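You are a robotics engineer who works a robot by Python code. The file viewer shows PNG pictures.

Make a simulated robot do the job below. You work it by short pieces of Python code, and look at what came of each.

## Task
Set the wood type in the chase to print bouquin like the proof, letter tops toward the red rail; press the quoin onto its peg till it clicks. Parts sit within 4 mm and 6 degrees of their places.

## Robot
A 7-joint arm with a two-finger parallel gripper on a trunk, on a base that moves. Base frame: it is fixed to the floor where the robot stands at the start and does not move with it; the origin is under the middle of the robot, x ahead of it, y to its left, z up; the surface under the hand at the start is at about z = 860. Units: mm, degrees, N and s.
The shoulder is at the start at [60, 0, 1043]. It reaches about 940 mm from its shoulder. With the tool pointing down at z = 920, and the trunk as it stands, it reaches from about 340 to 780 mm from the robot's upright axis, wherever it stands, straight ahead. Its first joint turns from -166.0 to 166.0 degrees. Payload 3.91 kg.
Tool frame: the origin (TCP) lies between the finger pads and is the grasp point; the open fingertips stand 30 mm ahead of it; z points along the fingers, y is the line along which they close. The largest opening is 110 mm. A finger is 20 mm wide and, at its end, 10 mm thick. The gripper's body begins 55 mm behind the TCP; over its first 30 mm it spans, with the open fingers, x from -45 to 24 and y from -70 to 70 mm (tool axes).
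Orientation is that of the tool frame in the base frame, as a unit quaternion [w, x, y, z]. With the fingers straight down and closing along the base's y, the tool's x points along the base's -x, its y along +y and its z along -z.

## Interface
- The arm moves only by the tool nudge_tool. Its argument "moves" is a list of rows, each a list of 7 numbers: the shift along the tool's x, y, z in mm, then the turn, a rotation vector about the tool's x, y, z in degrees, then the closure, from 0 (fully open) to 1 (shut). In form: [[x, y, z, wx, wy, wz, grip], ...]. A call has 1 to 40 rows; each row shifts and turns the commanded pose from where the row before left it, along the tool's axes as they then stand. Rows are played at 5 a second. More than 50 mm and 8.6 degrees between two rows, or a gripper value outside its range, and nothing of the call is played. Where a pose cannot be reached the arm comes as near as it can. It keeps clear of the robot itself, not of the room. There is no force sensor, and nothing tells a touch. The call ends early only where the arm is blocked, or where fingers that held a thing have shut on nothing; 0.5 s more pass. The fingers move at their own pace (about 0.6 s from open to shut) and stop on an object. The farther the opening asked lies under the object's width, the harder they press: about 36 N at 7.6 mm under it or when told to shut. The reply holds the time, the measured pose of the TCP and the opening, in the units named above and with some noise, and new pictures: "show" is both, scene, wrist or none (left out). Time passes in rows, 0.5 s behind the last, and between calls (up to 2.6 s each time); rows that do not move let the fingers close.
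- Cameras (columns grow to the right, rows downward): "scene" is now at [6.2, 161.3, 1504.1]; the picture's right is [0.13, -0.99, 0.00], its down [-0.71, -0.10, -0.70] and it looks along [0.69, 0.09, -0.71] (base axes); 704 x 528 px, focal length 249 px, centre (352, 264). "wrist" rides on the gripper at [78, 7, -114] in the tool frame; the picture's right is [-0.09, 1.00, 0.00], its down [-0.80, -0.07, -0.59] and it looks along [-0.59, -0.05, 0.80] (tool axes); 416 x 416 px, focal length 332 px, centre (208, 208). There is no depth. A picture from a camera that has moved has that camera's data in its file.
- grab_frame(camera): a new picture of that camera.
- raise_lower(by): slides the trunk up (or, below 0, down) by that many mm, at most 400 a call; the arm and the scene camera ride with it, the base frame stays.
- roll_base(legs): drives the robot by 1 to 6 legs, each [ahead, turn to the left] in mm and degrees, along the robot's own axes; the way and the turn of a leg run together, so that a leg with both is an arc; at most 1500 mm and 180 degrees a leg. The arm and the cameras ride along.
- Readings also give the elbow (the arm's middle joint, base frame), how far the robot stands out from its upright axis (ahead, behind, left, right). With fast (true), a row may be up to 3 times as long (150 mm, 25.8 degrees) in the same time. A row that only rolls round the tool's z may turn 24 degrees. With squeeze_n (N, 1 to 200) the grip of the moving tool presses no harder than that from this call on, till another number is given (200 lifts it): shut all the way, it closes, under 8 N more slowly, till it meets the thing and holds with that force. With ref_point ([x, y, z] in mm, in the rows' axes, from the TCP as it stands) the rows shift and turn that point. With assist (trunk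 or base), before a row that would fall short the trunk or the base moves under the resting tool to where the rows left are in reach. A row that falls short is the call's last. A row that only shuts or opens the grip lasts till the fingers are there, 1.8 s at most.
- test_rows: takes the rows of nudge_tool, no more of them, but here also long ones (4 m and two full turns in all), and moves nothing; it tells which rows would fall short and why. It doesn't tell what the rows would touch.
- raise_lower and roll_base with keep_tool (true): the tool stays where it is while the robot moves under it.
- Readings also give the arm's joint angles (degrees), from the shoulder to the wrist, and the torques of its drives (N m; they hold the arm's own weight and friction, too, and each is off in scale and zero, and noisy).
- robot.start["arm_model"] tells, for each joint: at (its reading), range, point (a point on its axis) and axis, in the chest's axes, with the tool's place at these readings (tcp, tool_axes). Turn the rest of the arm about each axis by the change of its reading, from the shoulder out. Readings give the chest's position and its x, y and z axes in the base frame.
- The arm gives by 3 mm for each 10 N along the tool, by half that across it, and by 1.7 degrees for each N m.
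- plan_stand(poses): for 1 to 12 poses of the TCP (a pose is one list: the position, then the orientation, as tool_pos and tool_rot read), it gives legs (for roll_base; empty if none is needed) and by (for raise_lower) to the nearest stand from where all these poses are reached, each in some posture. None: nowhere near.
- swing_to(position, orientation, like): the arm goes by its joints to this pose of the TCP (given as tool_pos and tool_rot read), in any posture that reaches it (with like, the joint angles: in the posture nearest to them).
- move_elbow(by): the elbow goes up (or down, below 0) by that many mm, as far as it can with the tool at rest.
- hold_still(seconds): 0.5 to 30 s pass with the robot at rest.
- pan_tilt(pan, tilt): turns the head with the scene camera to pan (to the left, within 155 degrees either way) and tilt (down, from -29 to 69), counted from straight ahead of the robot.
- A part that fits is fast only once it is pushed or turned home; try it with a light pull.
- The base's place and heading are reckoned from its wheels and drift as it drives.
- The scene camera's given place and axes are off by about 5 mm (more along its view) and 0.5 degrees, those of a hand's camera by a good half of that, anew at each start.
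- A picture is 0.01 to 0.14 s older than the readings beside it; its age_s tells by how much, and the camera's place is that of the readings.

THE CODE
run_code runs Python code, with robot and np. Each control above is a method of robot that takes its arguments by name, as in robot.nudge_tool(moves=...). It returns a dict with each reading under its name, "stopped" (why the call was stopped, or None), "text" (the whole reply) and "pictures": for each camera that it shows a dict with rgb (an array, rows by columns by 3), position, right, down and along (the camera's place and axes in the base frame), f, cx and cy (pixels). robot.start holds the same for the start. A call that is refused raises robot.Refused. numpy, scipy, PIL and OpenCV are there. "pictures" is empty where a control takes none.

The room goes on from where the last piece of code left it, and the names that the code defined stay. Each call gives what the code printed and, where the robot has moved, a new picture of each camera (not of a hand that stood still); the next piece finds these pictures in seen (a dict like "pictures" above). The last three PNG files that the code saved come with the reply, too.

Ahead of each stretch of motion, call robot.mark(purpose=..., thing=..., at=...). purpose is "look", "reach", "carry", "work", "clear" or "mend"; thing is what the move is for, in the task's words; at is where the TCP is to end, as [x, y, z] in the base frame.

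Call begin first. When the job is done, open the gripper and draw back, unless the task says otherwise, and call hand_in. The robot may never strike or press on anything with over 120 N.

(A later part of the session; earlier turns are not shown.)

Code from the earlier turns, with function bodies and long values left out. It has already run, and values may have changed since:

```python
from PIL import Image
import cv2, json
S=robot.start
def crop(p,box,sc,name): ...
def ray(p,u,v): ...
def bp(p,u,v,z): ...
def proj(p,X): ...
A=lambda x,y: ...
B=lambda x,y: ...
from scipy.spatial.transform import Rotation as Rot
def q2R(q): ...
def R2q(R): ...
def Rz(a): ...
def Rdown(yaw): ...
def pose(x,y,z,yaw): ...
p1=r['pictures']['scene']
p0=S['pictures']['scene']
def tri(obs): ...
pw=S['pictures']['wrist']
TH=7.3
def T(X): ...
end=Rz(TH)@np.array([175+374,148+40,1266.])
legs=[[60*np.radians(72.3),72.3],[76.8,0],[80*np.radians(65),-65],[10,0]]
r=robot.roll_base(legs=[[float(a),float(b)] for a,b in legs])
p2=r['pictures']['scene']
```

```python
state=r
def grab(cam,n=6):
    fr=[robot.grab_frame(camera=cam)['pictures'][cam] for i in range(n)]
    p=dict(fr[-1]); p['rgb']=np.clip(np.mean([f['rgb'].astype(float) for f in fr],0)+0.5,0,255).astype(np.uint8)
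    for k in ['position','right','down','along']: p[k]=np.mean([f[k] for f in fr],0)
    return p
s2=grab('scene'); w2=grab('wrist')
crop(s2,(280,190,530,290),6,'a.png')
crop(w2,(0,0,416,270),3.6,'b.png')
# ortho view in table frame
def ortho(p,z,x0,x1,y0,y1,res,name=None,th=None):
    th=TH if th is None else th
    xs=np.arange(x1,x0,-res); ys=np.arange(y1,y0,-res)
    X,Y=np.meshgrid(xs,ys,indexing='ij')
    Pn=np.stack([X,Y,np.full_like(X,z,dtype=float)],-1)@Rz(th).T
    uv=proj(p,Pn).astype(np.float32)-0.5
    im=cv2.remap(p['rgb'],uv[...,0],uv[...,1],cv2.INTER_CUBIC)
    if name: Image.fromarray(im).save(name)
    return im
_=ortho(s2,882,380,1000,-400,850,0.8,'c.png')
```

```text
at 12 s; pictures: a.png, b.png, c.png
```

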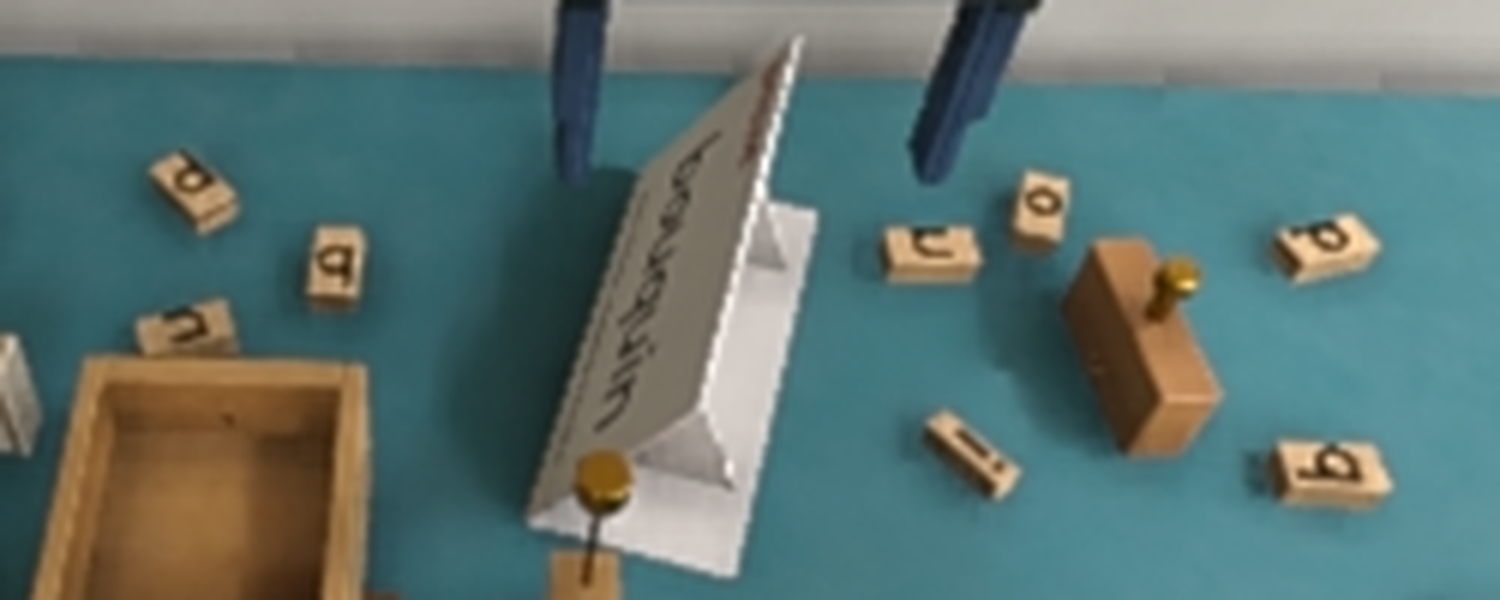

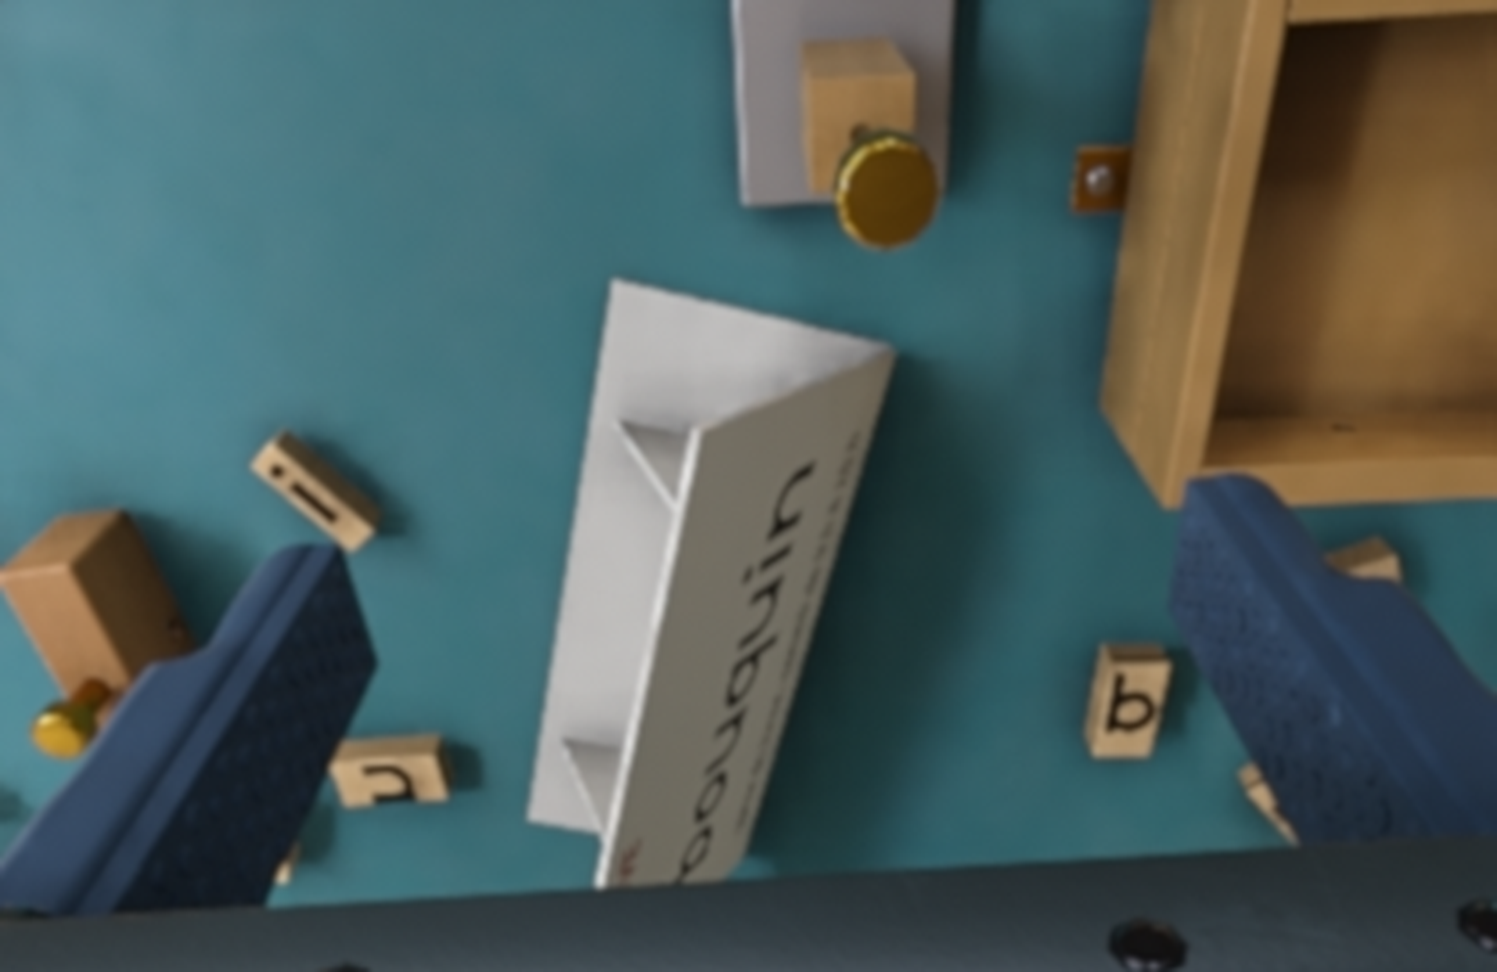

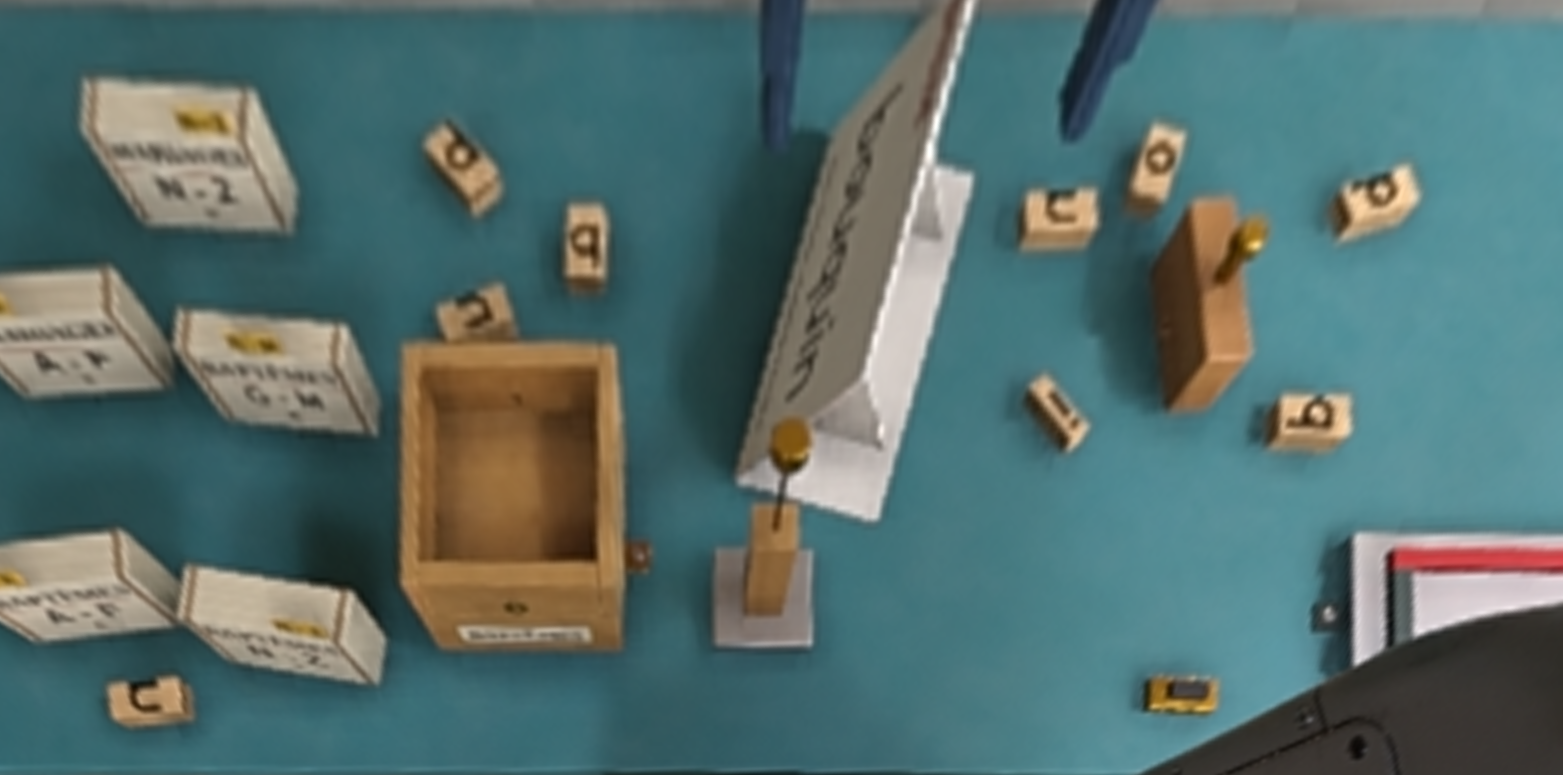

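```python
from PIL import ImageDraw
def gcrop(p,box,sc,name,step=10,pts=None,lines=None):
    im=Image.fromarray(p['rgb']).crop(box); im=im.resize((int(im.width*sc),int(im.height*sc)),Image.BICUBIC)
    d=ImageDraw.Draw(im)
    if step:
      for u in range((box[0]//step+1)*step,box[2],step):
        d.line([((u-box[0])*sc,0),((u-box[0])*sc,8)],fill='yellow'); d.text(((u-box[0])*sc+2,8),str(u),fill='yellow')
      for v in range((box[1]//step+1)*step,box[3],step):
        d.line([(0,(v-box[1])*sc),(8,(v-box[1])*sc)],fill='yellow'); d.text((10,(v-box[1])*sc-4),str(v),fill='yellow')
    f=lambda uv:((uv[0]-box[0])*sc,(uv[1]-box[1])*sc)
    for uv in (pts if pts is not None else []):
        x,y=f(uv); d.ellipse([x-2,y-2,x+2,y+2],outline='red')
    for a,b in (lines or []): d.line([f(a),f(b)],fill='lime')
    im.save(name)
gcrop(s2,(165,270,295,340),11,'a.png')
gcrop(p0,(115,262,245,332),11,'b.png')
print({k:(T(v) if k=='position' else v) for k,v in s2.items() if k!='rgb'})
print(T(state['chest position']))
for uv in [(104,336),(330,344),(460,349)]: print(T(bp(s2,*uv,860)))
for z in (880,900,920): print(T(bp(s2,322,357,z)),T(bp(s2,430,357,z)))
```

```text
{'position': array([ 170. ,  301.1, 1591.4]), 'right': array([ 0.2, -1. ,  0. ]), 'down': array([-0.8, -0.1, -0.6]), 'along': array([ 0.6,  0.1, -0.8]), 'f': 248.8, 'cx': 352.0, 'cy': 264.0, 'age_s': 0.026}
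[ 177.5  151.3 1143. ]
[ 397.5 1048.8  860. ]
[394.7 372.6 860. ]
[392.  -5. 860.]
[352.1 389.8 880. ] [361.4  91.1 880. ]
[347.  387.3 900. ] [356.  97. 900.]
[341.8 384.8 920. ] [350.6 102.9 920. ]
at 12 s; pictures: a.png, b.png
```

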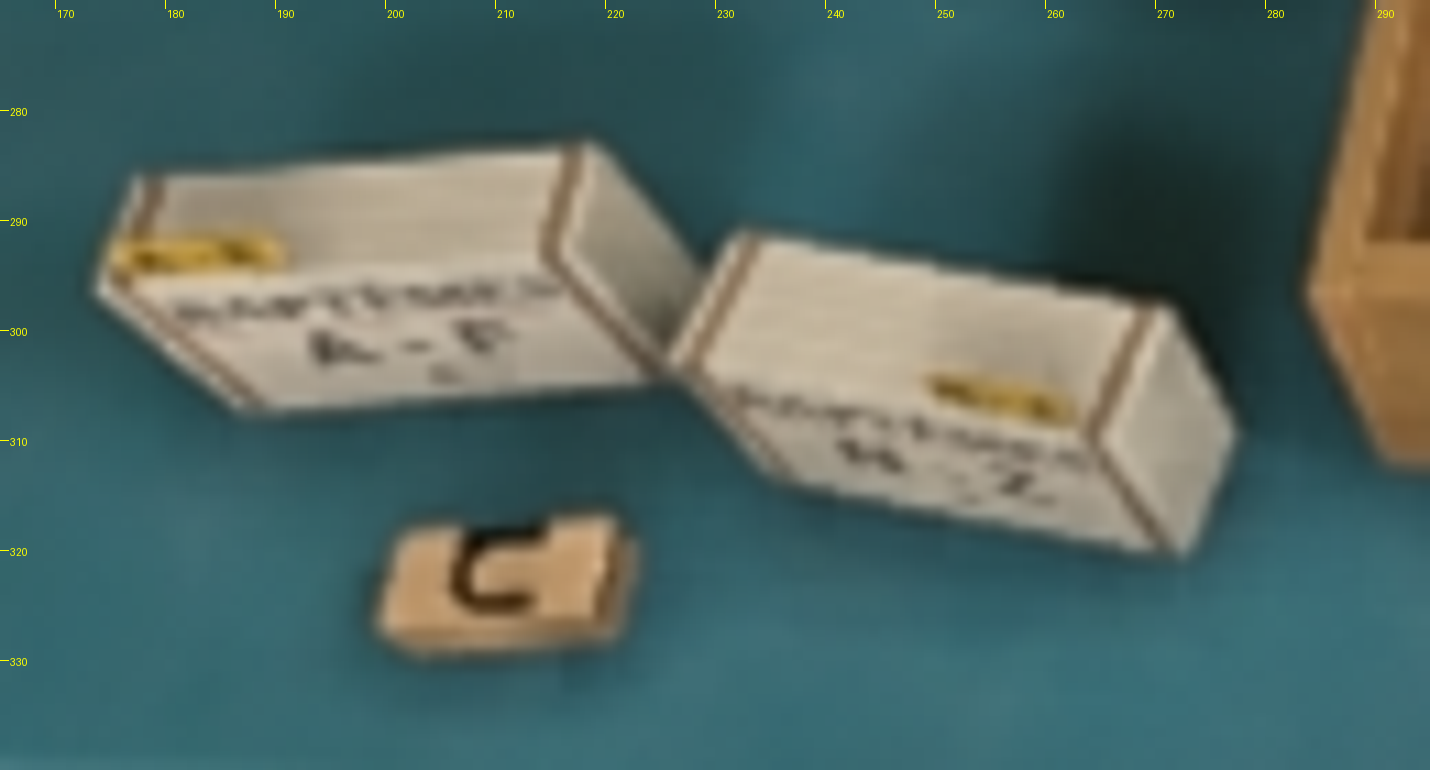

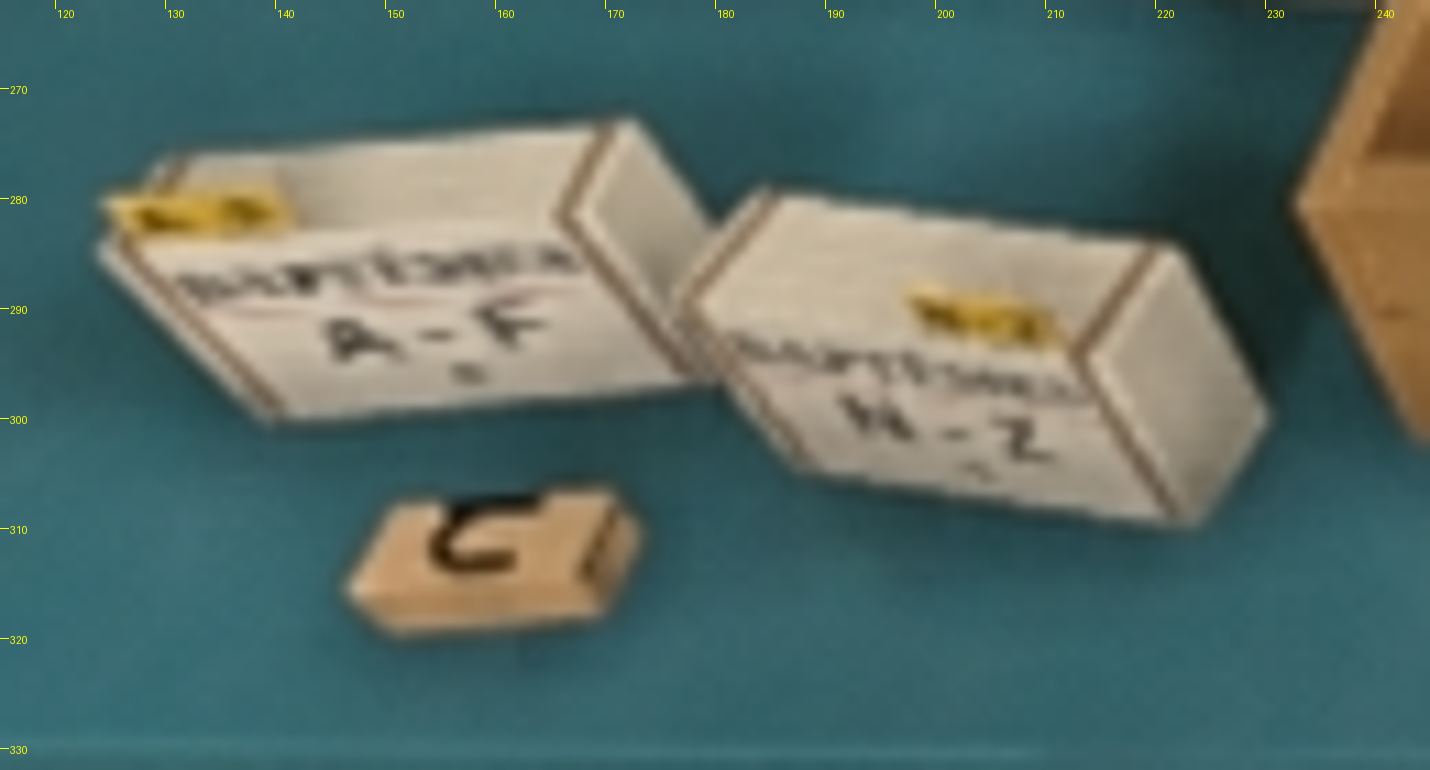

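```python
def height(p,bot,top):
    X=bp(p,*bot,860); zs=np.arange(860,1150,0.5)
    e=np.linalg.norm(proj(p,np.c_[np.full_like(zs,X[0]),np.full_like(zs,X[1]),zs])-top,axis=1)
    return T(X),zs[e.argmin()],round(e.min(),1)
A=lambda x,y:(165+x/11,270+y/11)
print(height(s2,A(238,412),A(95,290)))
print(height(s2,A(1190,555),A(1110,440)))
print(height(s2,A(768,478),A(668,360)))
print(height(s2,A(675,380),A(570,258)))
print('n',[T(bp(s2,*A(*uv),882)) for uv in [(402,530),(615,513),(595,615),(376,632)]])
print(height(s2,A(410,658),A(376,632)))
print('knob',tri([(s2,280+604/6,190+478/6),(w2,886/3.6,195/3.6)]))
print('proof top',tri([(s2,280+700/6,190+410/6),(w2,695/3.6,430/3.6)]))
print('planer knob',tri([(s2,280+1180/6,190+275/6),(w2,62/3.6,733/3.6)]))
print('box corner',tri([(s2,280+366/6,190+366/6),(w2,1168/3.6,507/3.6)]))
print('proof base',tri([(s2,280+736/6,190+577/6),(w2,613/3.6,279/3.6)]))
print('p-type',tri([(s2,280+335/6,190+258/6),(w2,1133/3.6,712/3.6)]))

def Wd(X): return Rz(TH)@np.asarray(X,float)   # table -> base
def yaw_of(R):  # table-frame yaw
    return np.degrees(np.arctan2(R[1,1],R[0,1]))-90-TH
def rows_from(p0_,R0_,poses,grips):
    rows=[];p=np.array(p0_,float);R=R0_
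    for (q,Rn),g in zip(poses,grips):
        rows.append([*map(float,R.T@(q-p)),*map(float,Rot.from_matrix(R.T@Rn).as_rotvec(degrees=True)),float(g)]); p=q;R=Rn
    return rows
def test(wps):
    poses=[(Wd(w[:3]),Rdown(w[3]+TH)) for w in wps]
    return robot.test_rows(moves=rows_from(state['tool_pos'],q2R(state['tool_rot']),poses,[0]*len(poses)))['text']
for n,w in [('n',(444,732,3)),('b',(876,483,-55)),('q',(847,-253,-155)),('o',(872,-78,-105)),('u1',(833,2,-179)),('peg',(522,-485,-90)),('quoin',(446,-98,0)),('quoin2',(446,-98,-90))]:
    print(n,test([(560,200,1200,w[2]/2),(w[0],w[1],1080,w[2]),(w[0],w[1],900,w[2])]))
```

```text
(array([496.7, 840.5, 860. ]), np.float64(932.5), np.float64(0.6))
(array([461.8, 554.5, 860. ]), np.float64(937.5), np.float64(0.2))
(array([481.1, 680.3, 860. ]), np.float64(932.5), np.float64(0.7))
(array([510.8, 716.8, 860. ]), np.float64(932.0), np.float64(0.6))
n [array([453.5, 764.7, 882. ]), array([460.2, 707.9, 882. ]), array([431.1, 703.5, 882. ]), array([424.5, 760.7, 882. ])]
(array([425.4, 762.8, 860. ]), np.float64(879.0), np.float64(0.1))
knob (array([ 511.3,  303.8, 1033.2]), [array([-0.4, -0.2]), array([-1. , -0.5])])
proof top (array([606.8, 255.3, 966.3]), [array([-0., -0.]), array([-0.,  0.])])
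planer knob (array([782.1, -25.5, 930.3]), [array([ 1. , -0.8]), array([ 2.1, -1.8])])
box corner (array([634.9, 440.8, 935.6]), [array([-0.8, -1. ]), array([-1.9, -2. ])])
proof base (array([596.2, 212.7, 823. ]), [array([-0.1, -0. ]), array([-0.1, -0. ])])
p-type (array([797.6, 495.4, 838.4]), [array([-0.5, -0.9]), array([-1.2, -1.7])])
n every row is in reach
b every row is in reach
q would fall short: row 2, 3 (row 2: the arm is stretched; short by 14.0 mm and 2.0 degrees; another posture of the arm reaches the last pose; with assist the robot looks for a place from which the rows are in reach)
o every row is in reach
u1 every row is in reach
peg every row is in reach
quoin every row is in reach
quoin2 every row is in reach
at 12 s; pictures: scene, wrist
```

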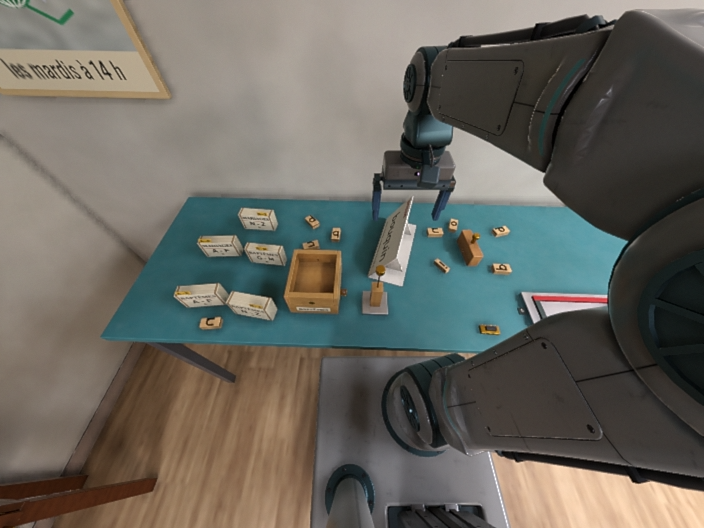

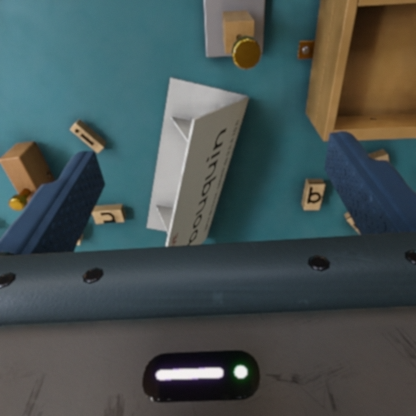

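```python
from scipy.interpolate import PchipInterpolator
LOG=[]
cmd={'p':None,'R':None,'g':0.0}
def G(w): return float(np.clip(1-w/110.,0,1))
def sync(r):
    global state
    state=r; cmd['p']=np.array(r['tool_pos'],float); cmd['R']=q2R(r['tool_rot'])
def plan(wps,width=None,v=42,w=7.5,gspan=(0,1),ease=True):
    """wps: table-frame [x,y,z,yaw]; smooth path from the commanded pose"""
    y0=yaw_of(cmd['R']); 
    if 'yaw' in cmd: y0+=360*np.round((cmd['yaw']-y0)/360)
    W=np.array([[*T(cmd['p']),y0]]+[list(x) for x in wps],float)
    seg=np.maximum(np.linalg.norm(np.diff(W[:,:3],axis=0),axis=1)/v,np.abs(np.diff(W[:,3]))/w)+1e-3
    s=np.r_[0,np.cumsum(seg)]; f=PchipInterpolator(s,W)
    ss=np.linspace(0,s[-1],600); D=f(ss)
    c=np.r_[0,np.cumsum(np.maximum(np.linalg.norm(np.diff(D[:,:3],axis=0),axis=1)/v,np.abs(np.diff(D[:,3]))/w)+1e-9)]
    n=1
    while True:
        k=np.arange(n); prof=np.minimum(1,np.minimum((k+1)/2.5,(n-k)/3.)) if ease else np.ones(n)
        if prof.sum()>=c[-1]: break
        n+=1
    t=np.cumsum(prof)/prof.sum()
    Q=f(np.interp(t*c[-1],c,ss))
    poses=[(Wd(q[:3]),Rdown(q[3]+TH)) for q in Q]
    g1=cmd['g'] if width is None else G(width)
    gr=cmd['g']+(g1-cmd['g'])*np.clip((t-gspan[0])/(gspan[1]-gspan[0]),0,1)
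    return rows_from(cmd['p'],cmd['R'],poses,gr),poses,gr,Q
def report(r):
    R=q2R(r['tool_rot']); print('t',r['time'],'stopped',r['stopped'],'tcp',T(r['tool_pos']),'yaw %.2f'%yaw_of(R),'lean',np.round(np.degrees(T(R[:,2])[:2]),2).tolist(),'w',r['width'],'J',r['joint angles'],'tq',r['joint torques'],'chest',r['chest position'])
def go(wps,width=None,dry=False,**kw):
    global state
    rows,poses,gr,Q=plan(wps,width,**kw)
    assert len(rows)<=40,len(rows)
    t=robot.test_rows(moves=rows)['text']
    if dry or 'every row' not in t:
        print(len(rows),t); print(Q)
        if dry: return
        raise RuntimeError('not in reach')
    r=robot.nudge_tool(moves=rows); state=r
    cmd.update(p=poses[-1][0],R=poses[-1][1],g=float(gr[-1]),yaw=float(Q[-1,3]))
    report(r); LOG.append(r)
    if r['stopped']: print(r['text']); raise RuntimeError('stopped')
    return r
def mark(purpose,thing,at): robot.mark(purpose=purpose,thing=thing,at=[float(x) for x in Wd(at[:3])])
mark('reach','wood type n',(442,734,900))
r=robot.roll_base(legs=[[16.,-1.]]); sync(r); report(r); print(r['robot x, y, heading'],T(r['chest position']))
s3=grab('scene'); w3=grab('wrist'); w3['st']=r
if not r['stopped']:
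    go([(500,560,1150,4),(442,734,1000,6.6)],width=84)
    wn=grab('wrist'); wn['st']=state; s4=grab('scene')
    crop(wn,(0,0,416,270),3.6,'a.png')
    gcrop(s4,(460,270,660,350),7,'b.png')
```

```text
t 13.2 stopped None tcp [ 567.1  196.1 1264.4] yaw 0.85 lean [0.01, 0.11] w 110.0 J [-14.7, -10.4, -6.8, 115.5, -1.3, 74.9, 8.3] tq [-0.37, -6.14, -0.13, -8.04, 0.0, -0.07, -0.01] chest [170.7, 175.6, 1144.1]
[166.5, 175.2, 8.2] [ 191.6  152.5 1144.1]
t 17.1 stopped None tcp [440.9 731.  998.4] yaw 6.48 lean [0.0, 0.11] w 83.2 J [-60.2, 47.9, 17.8, 79.1, -15.8, 55.4, 76.0] tq [0.25, -23.8, 1.87, -6.84, 0.06, -0.14, -0.06] chest [171.1, 175.9, 1144.1]
at 17 s; pictures: scene, wrist, a.png, b.png
```

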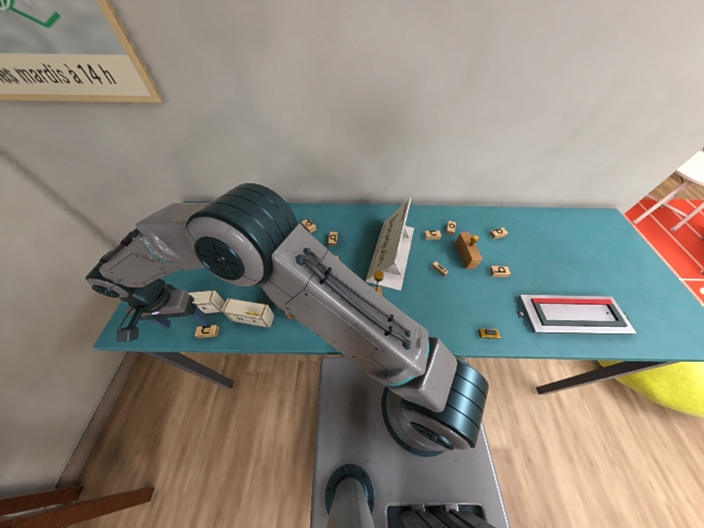

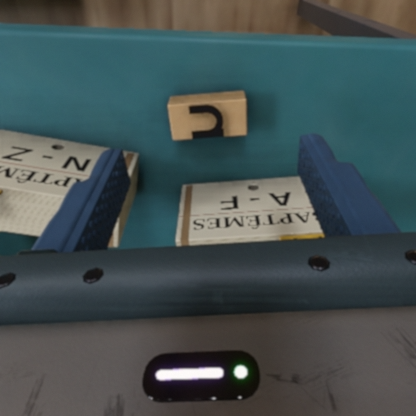

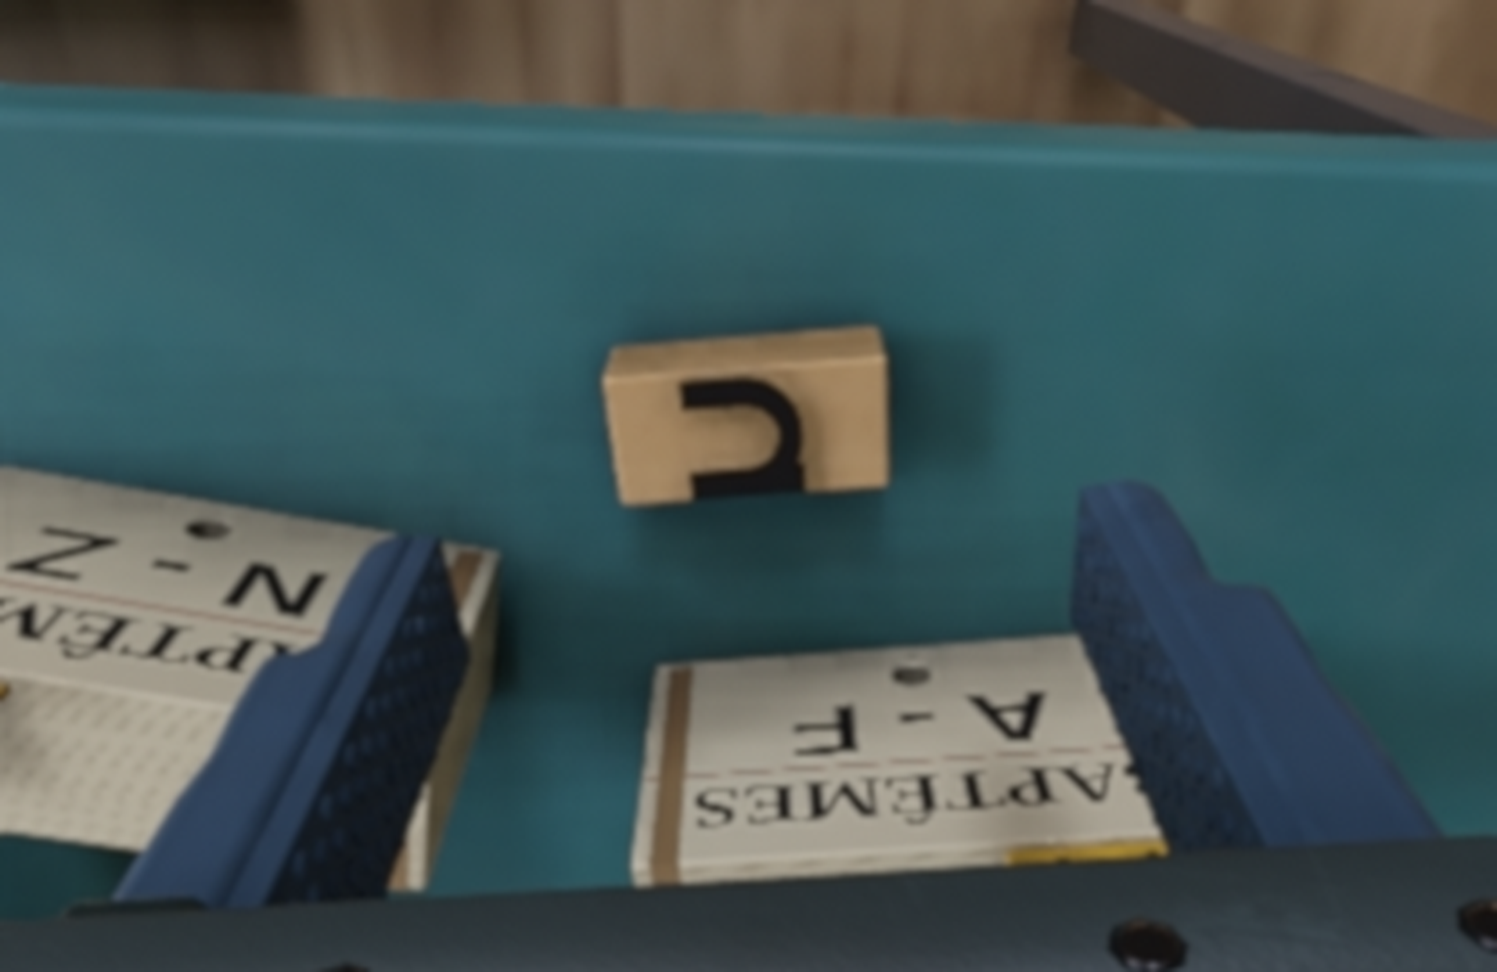

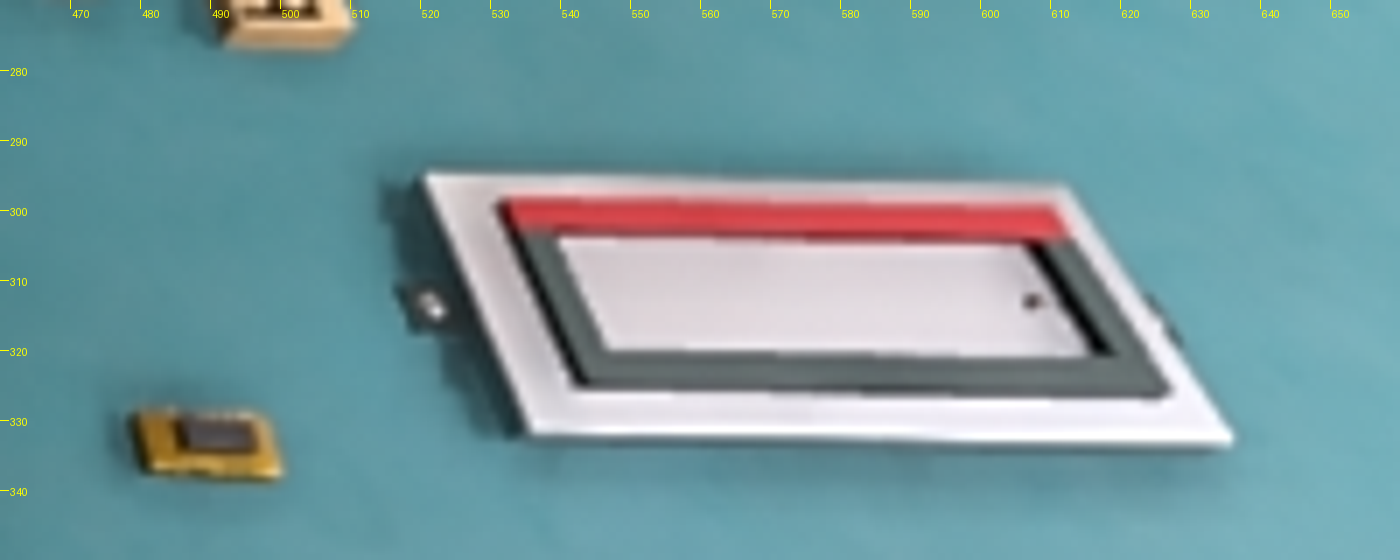

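```python
np.set_printoptions(precision=2,suppress=True)
pw['st']=S
for p in (pw,w3,wn):
    st=p['st'];R=q2R(st['tool_rot'])
    print(R.T@(p['position']-np.array(st['tool_pos'])),np.round(R.T@p['right'],4).tolist(),np.round(R.T@p['along'],4).tolist())
AM=S['arm_model']
def fk(st):
    p=np.array(AM['tcp'],float);R=np.array(AM['tool_axes'],float).T
    for i in range(6,-1,-1):
        Q=Rot.from_rotvec(np.array(AM['axis'][i])*(st['joint angles'][i]-AM['at'][i]),degrees=True).as_matrix()
        c=np.array(AM['point'][i]);p=c+Q@(p-c);R=Q@R
    C=np.array(st['chest axes']).T
    return np.array(st['chest position'])+C@p,C@R
for p in (pw,w3,wn): print(T(fk(p['st'])[0]),T(p['st']['tool_pos']))
c=np.array([(603,377),(886,354),(889,486),(622,506)])/3.6
for z in (878,880,882):
    X=np.array([T(bp(wn,*uv,z)) for uv in c]); print(z,X.mean(0),np.linalg.norm(X-np.roll(X,-1,0),axis=1),np.degrees(np.arctan2(-(X[1]-X[0]+X[2]-X[3])[0],(X[1]-X[0]+X[2]-X[3])[1])))
print(height(wn,(614/3.6,345/3.6),c[0]),height(wn,(878/3.6,325/3.6),c[1]))
A=lambda x,y:(460+x/7,270+y/7)
for z in (872,880,888):
    print(z,[T(bp(s4,*A(*uv),z))[:2] for uv in [(556,232),(1040,232),(1118,355),(606,349),(1032,301)]])
gcrop(wn,(30,120,150,260),8,'a.png'); gcrop(wn,(280,115,400,255),8,'b.png')
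```

```text
[  75.92    7.28 -111.36] [-0.0877, 0.9961, -0.0009] [-0.5942, -0.0517, 0.8026]
[  76.89    7.09 -112.2 ] [-0.0874, 0.9962, 0.0004] [-0.594, -0.0525, 0.8028]
[  77.19    8.66 -112.7 ] [-0.0887, 0.996, -0.0005] [-0.5907, -0.0521, 0.8052]
[ 376.59  -10.19 1164.37] [ 374.44  -10.16 1165.9 ]
[ 565.4   195.28 1264.7 ] [ 567.12  196.13 1264.4 ]
[440.15 732.3  998.61] [440.86 731.01 998.4 ]
878 [455.38 733.66 878.  ] [55.59 27.59 56.06 27.51] 5.970136838352019
880 [454.59 733.63 880.  ] [55.11 27.35 55.58 27.27] 5.970136838351983
882 [453.8 733.6 882. ] [54.63 27.11 55.1  27.03] 5.970136838351998
(array([444.07, 705.15, 860.  ]), np.float64(880.0), np.float64(0.6)) (array([438.67, 759.88, 860.  ]), np.float64(878.0), np.float64(0.2))
872 [array([ 550.2, -289.4]), array([ 553.5 , -509.49]), array([ 494.59, -509.41]), array([ 494.02, -287.74]), array([ 519.47, -486.48])]
880 [array([ 546.17, -282.83]), array([ 549.44, -500.47]), array([ 491.18, -500.39]), array([ 490.62, -281.18]), array([ 515.79, -477.72])]
888 [array([ 542.15, -276.25]), array([ 545.38, -491.45]), array([ 487.77, -491.36]), array([ 487.22, -274.62]), array([ 512.11, -468.95])]
at 17 s; pictures: a.png, b.png
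```

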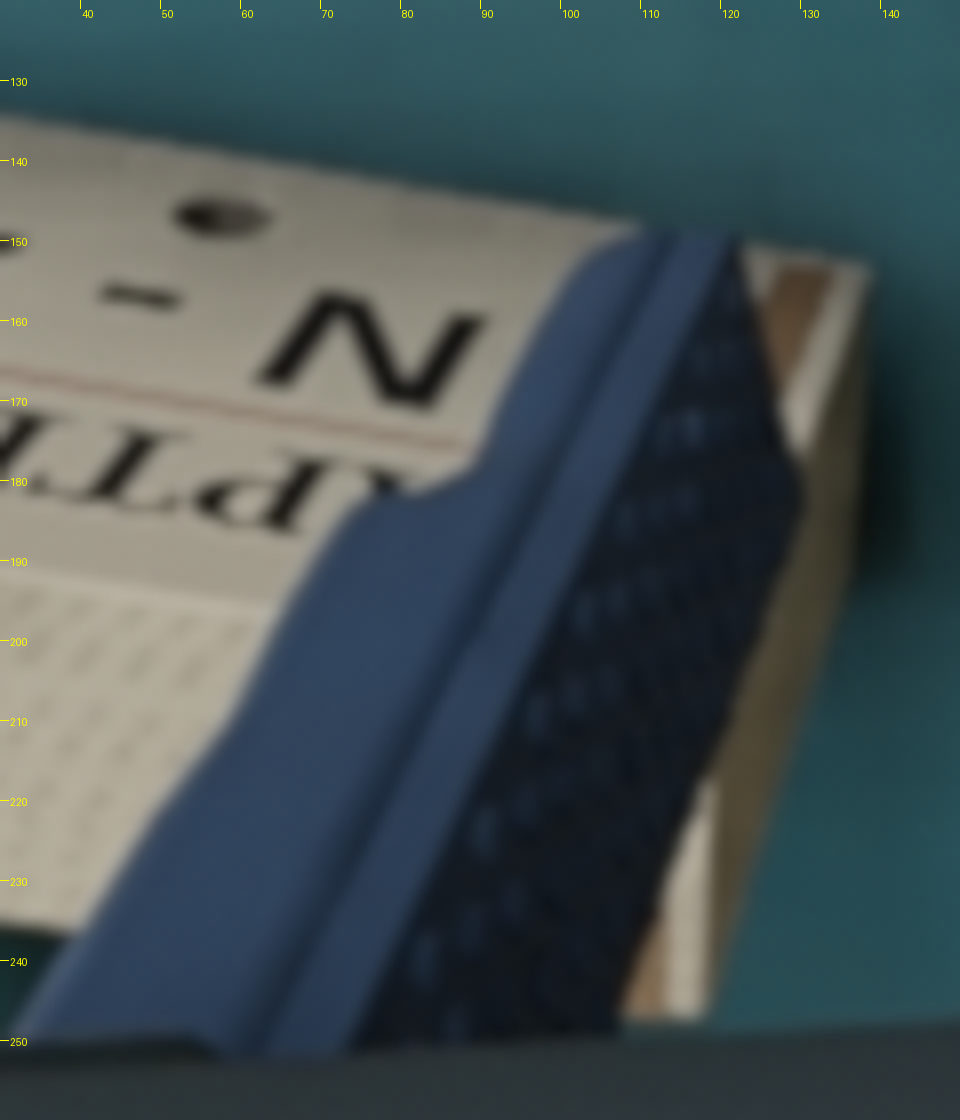

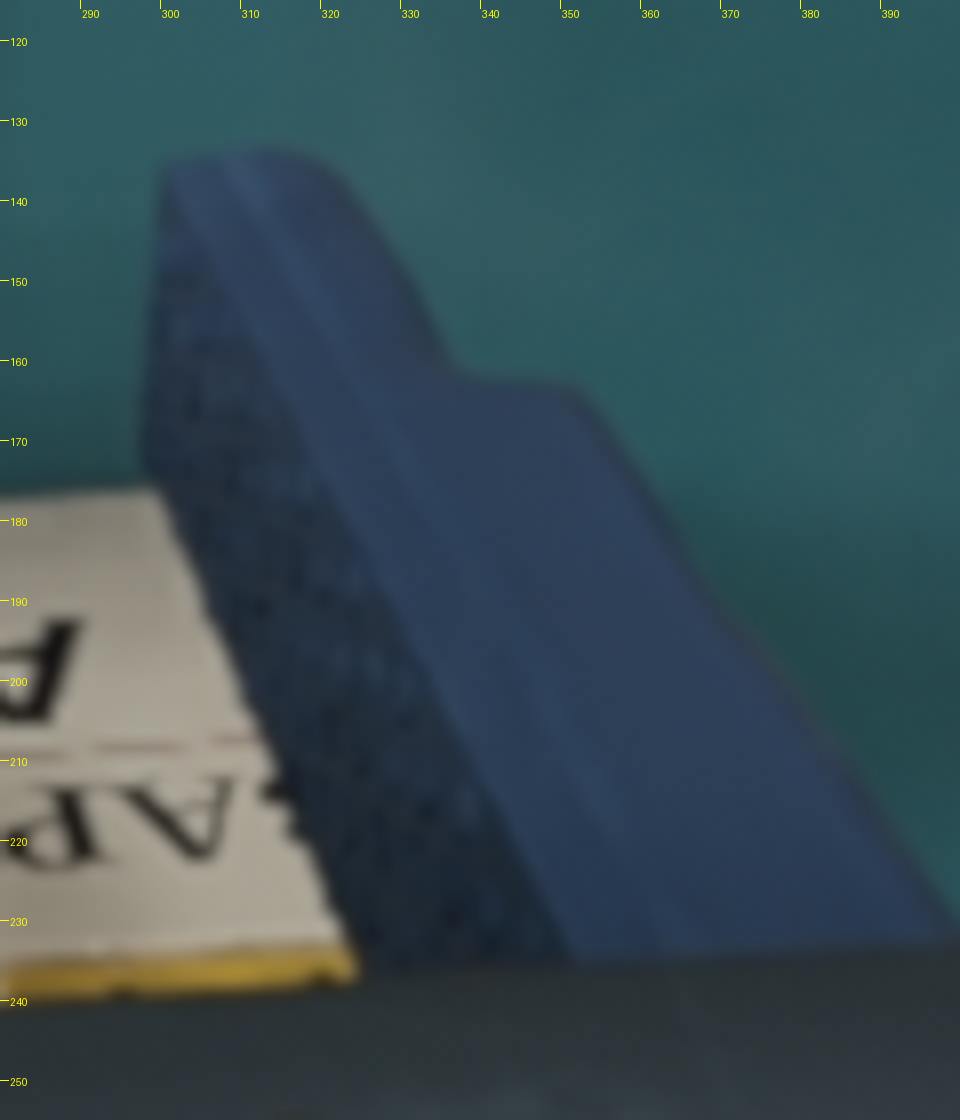

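```python
from scipy.optimize import least_squares
from scipy.ndimage import map_coordinates, gaussian_filter1d
def camR(p):
    M=np.c_[p['right'],p['down'],p['along']];U,_,Vt=np.linalg.svd(M);return U@Vt
Rc0=Rot.from_matrix([q2R(p['st']['tool_rot']).T@camR(p) for p in (pw,w3,wn)]).mean().as_matrix()
tc0=np.array([78,7,-114.])
def mk(rgb,t,R,f=332.4): return dict(rgb=rgb,position=np.array(t),right=R[:,0],down=R[:,1],along=R[:,2],f=f,cx=208.,cy=208.)
def finger_lines(w,hx=10,zt=30):
    L=[]
    for s in (-1,1):
        y=s*w/2
        L+=[((hx,y,zt),(hx,y,-25)),((-hx,y,zt),(-hx,y,-5)),((hx,y,zt),(-hx,y,zt))]
    return L
for p,w,nm in ((wn,83.6,'a.png'),(w3,110,'b.png')):
    c=mk(p['rgb'],tc0,Rc0)
    c['rgb']=(255*(p['rgb']/255.)**0.6).astype(np.uint8)
    gcrop(c,(20,110,400,270),4,nm,lines=[(proj(c,a),proj(c,b)) for a,b in finger_lines(w)])
print(Rc0)
```

```text
[[-0.09 -0.8  -0.59]
 [ 1.   -0.07 -0.05]
 [-0.   -0.6   0.8 ]]
at 17 s; pictures: a.png, b.png
```

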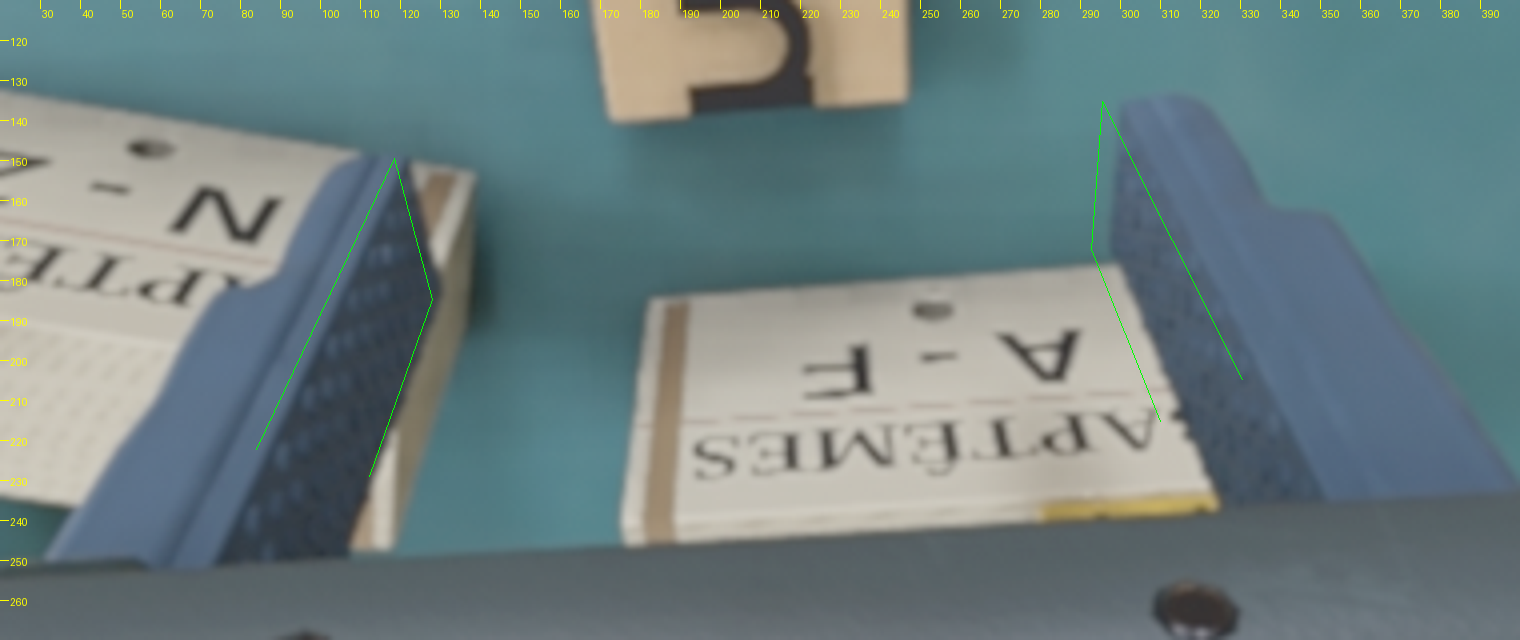

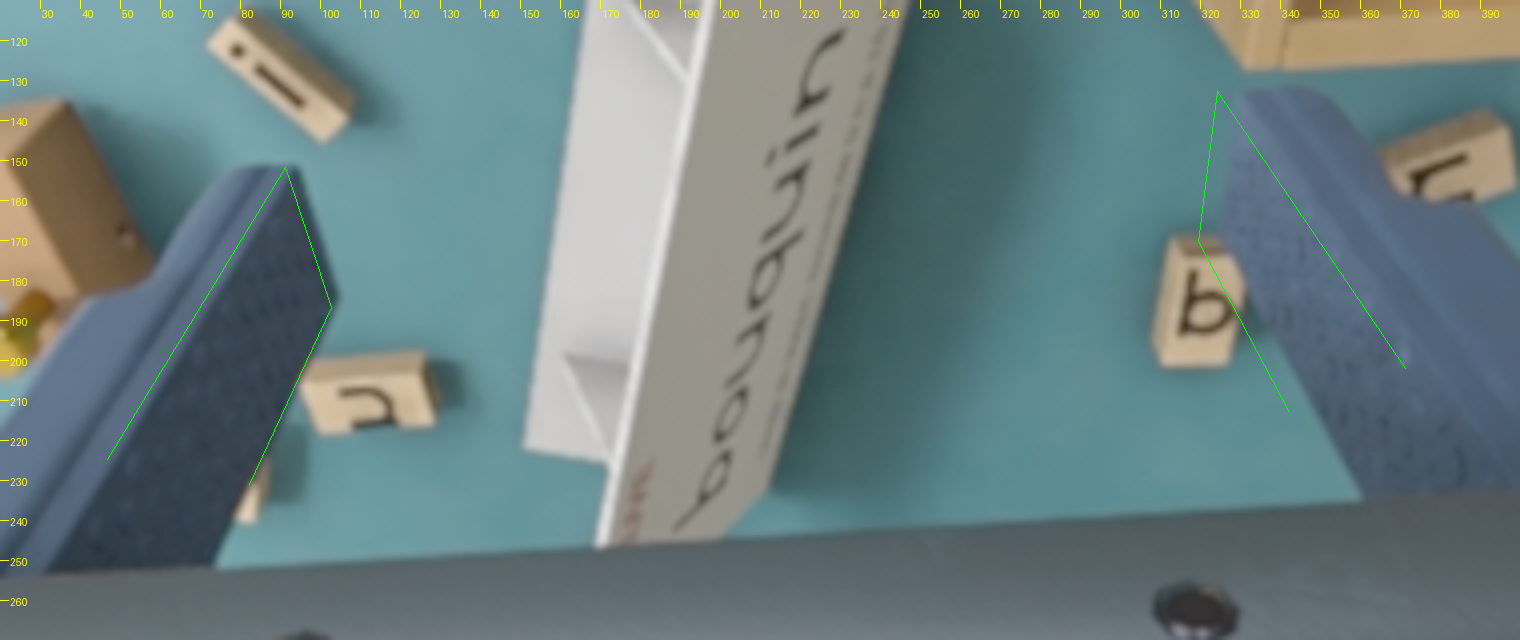

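```python
def edge_pts(rgb,a,b,rng=3,n=10,t0=0.12,t1=0.88,minmag=2.0,half=1.5):
    a=np.array(a,float);b=np.array(b,float);d=(b-a)/np.linalg.norm(b-a);nn=np.array([-d[1],d[0]])
    s=np.arange(-rng-1.5,rng+1.51,0.1);out=[];im=rgb.astype(float)
    for t in np.linspace(t0,t1,n):
        c=a+(b-a)*t
        if not(3<c[0]<rgb.shape[1]-3 and 3<c[1]<rgb.shape[0]-3): continue
        Pq=c+s[:,None,None]*nn+np.linspace(-half,half,5)[None,:,None]*d-0.5
        prof=np.stack([map_coordinates(im[...,k],[Pq[...,1],Pq[...,0]],order=1,mode='nearest').mean(1) for k in range(3)],-1)
        g=np.linalg.norm(gaussian_filter1d(prof,6,axis=0,order=1,mode='nearest'),axis=1)*10
        m=np.abs(s)<=rng; i=np.argmax(g*m)
        if g[i]>minmag and abs(s[i])<rng-0.15: out.append(c+s[i]*nn)
    return np.array(out).reshape(-1,2)
def linedist(a,b,pts):
    d=(b-a)/np.linalg.norm(b-a);return (pts-a)@np.array([-d[1],d[0]])
FO=[]
for k,(p,w) in enumerate(((wn,83.6),(w3,110),(pw,110))):
    c=mk(p['rgb'],tc0+[0,-1.7,0],Rc0)
    for j,(a,b) in enumerate(finger_lines(w)):
        FO.append((k,j,edge_pts(p['rgb'],proj(c,a),proj(c,b),rng=3)))
def finger_res(t,R,hx,zt,w0):
    c=mk(None,t,R);res=[]
    for k,j,pts in FO:
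        a,b=finger_lines([w0,110,110][k],hx,zt)[j]
        res+=list(linedist(proj(c,a),proj(c,b),pts))
    return np.array(res)
def f(x):
    R=Rot.from_rotvec(x[3:6],degrees=True).as_matrix()@Rc0
    return np.r_[finger_res(tc0+x[:3],R,x[6],x[7],x[8])/0.7,x[:3]/2,x[3:6]/0.25,(x[6]-10)/0.5,(x[7]-30)/0.2,(x[8]-83.6)/0.5]
sol=least_squares(f,[0,-1.7,0,0,0,0,10,30,83.6],loss='soft_l1');x=sol.x
print(x,np.median(np.abs(sol.fun[:-9]))*0.7,np.sqrt(np.diag(np.linalg.inv(sol.jac.T@sol.jac))))
CAL={'t':tc0+x[:3],'R':Rot.from_rotvec(x[3:6],degrees=True).as_matrix()@Rc0}
def toolpose(p):   # table-frame tool pose from the picture's camera data
    R=Rz(-TH)@camR(p)@Rc0.T; return T(p['position'])-R@tc0,R
def cal(p):        # calibrated camera, in the table frame
    t,R=toolpose(p); return mk(p['rgb'],t+R@CAL['t'],R@CAL['R'])
def ytab(R): return (np.degrees(np.arctan2(R[1,1],R[0,1]))-90+180)%360-180
cn=cal(wn); print(toolpose(wn)[0],ytab(toolpose(wn)[1]))
c=np.array([(603,377),(886,354),(889,486),(622,506)])/3.6
for z in (878,880,882):
    X=np.array([bp(cn,*uv,z) for uv in c]); print(z,X.mean(0),np.linalg.norm(X-np.roll(X,-1,0),axis=1),np.degrees(np.arctan2(-(X[1]-X[0]+X[2]-X[3])[0],(X[1]-X[0]+X[2]-X[3])[1])))
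print('packets',bp(cn,500/3.6,550/3.6,860),bp(cn,657/3.6,665/3.6,860),'edge',bp(cn,208,40,860))
print([robot.grab_frame(camera='wrist')['pictures']['wrist']['position'] for i in range(3)])
```

```text
[-1.32 -0.95  1.1   0.36  0.01 -0.    9.57 29.99 83.36] 0.13880428238868595 [0.37 0.37 0.34 0.09 0.18 0.11 0.06 0.2  0.1 ]
[441.16 732.71 996.89] 6.438003753660212
878 [456.47 731.36 878.  ] [55.34 27.44 55.81 27.4 ] 6.117223164220953
880 [455.68 731.35 880.  ] [54.87 27.2  55.33 27.16] 6.1172231642209995
882 [454.89 731.34 882.  ] [54.39 26.97 54.85 26.93] 6.117223164220964
packets [493.24 674.49 860.  ] [523.73 710.15 860.  ] edge [406.79 729.97 860.  ]
[array([ 267.4,  770.9, 1111.1]), array([ 267.4,  770.9, 1111.1]), array([ 267.4,  770.9, 1111.1])]
at 17 s; pictures: none, as the robot has not moved
```

```python
def true_now(p):
    t,R=toolpose(p); return np.r_[t,ytab(R)]
def off_now(p):   # commanded minus true (table frame)
    tn=true_now(p); return np.r_[T(cmd['p'])-tn[:3],(cmd['yaw']-tn[3]+180)%360-180]
OFF=off_now(wn); print(OFF)
mark('reach','wood type n',(455.7,731.3,901))
go([np.array([455.7,731.3,925,6.1])+OFF],width=76)
wn2=grab('wrist'); print(true_now(wn2),off_now(wn2))
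crop(wn2,(80,60,340,260),5,'a.png')
```

```text
[0.84 1.29 3.11 0.16]
t 18.3 stopped None tcp [456.84 731.38 925.3 ] yaw 6.48 lean [-0.11, 0.0] w 77.0 J [-60.1, 54.8, 15.9, 78.5, -17.0, 49.1, 75.2] tq [0.04, -24.77, 1.72, -6.4, -0.02, -0.15, -0.02] chest [171.1, 175.9, 1144.2]
[456.97 732.06 925.14   6.52] [-0.43  0.53  2.97 -0.25]
at 18 s; pictures: scene, wrist, a.png
```

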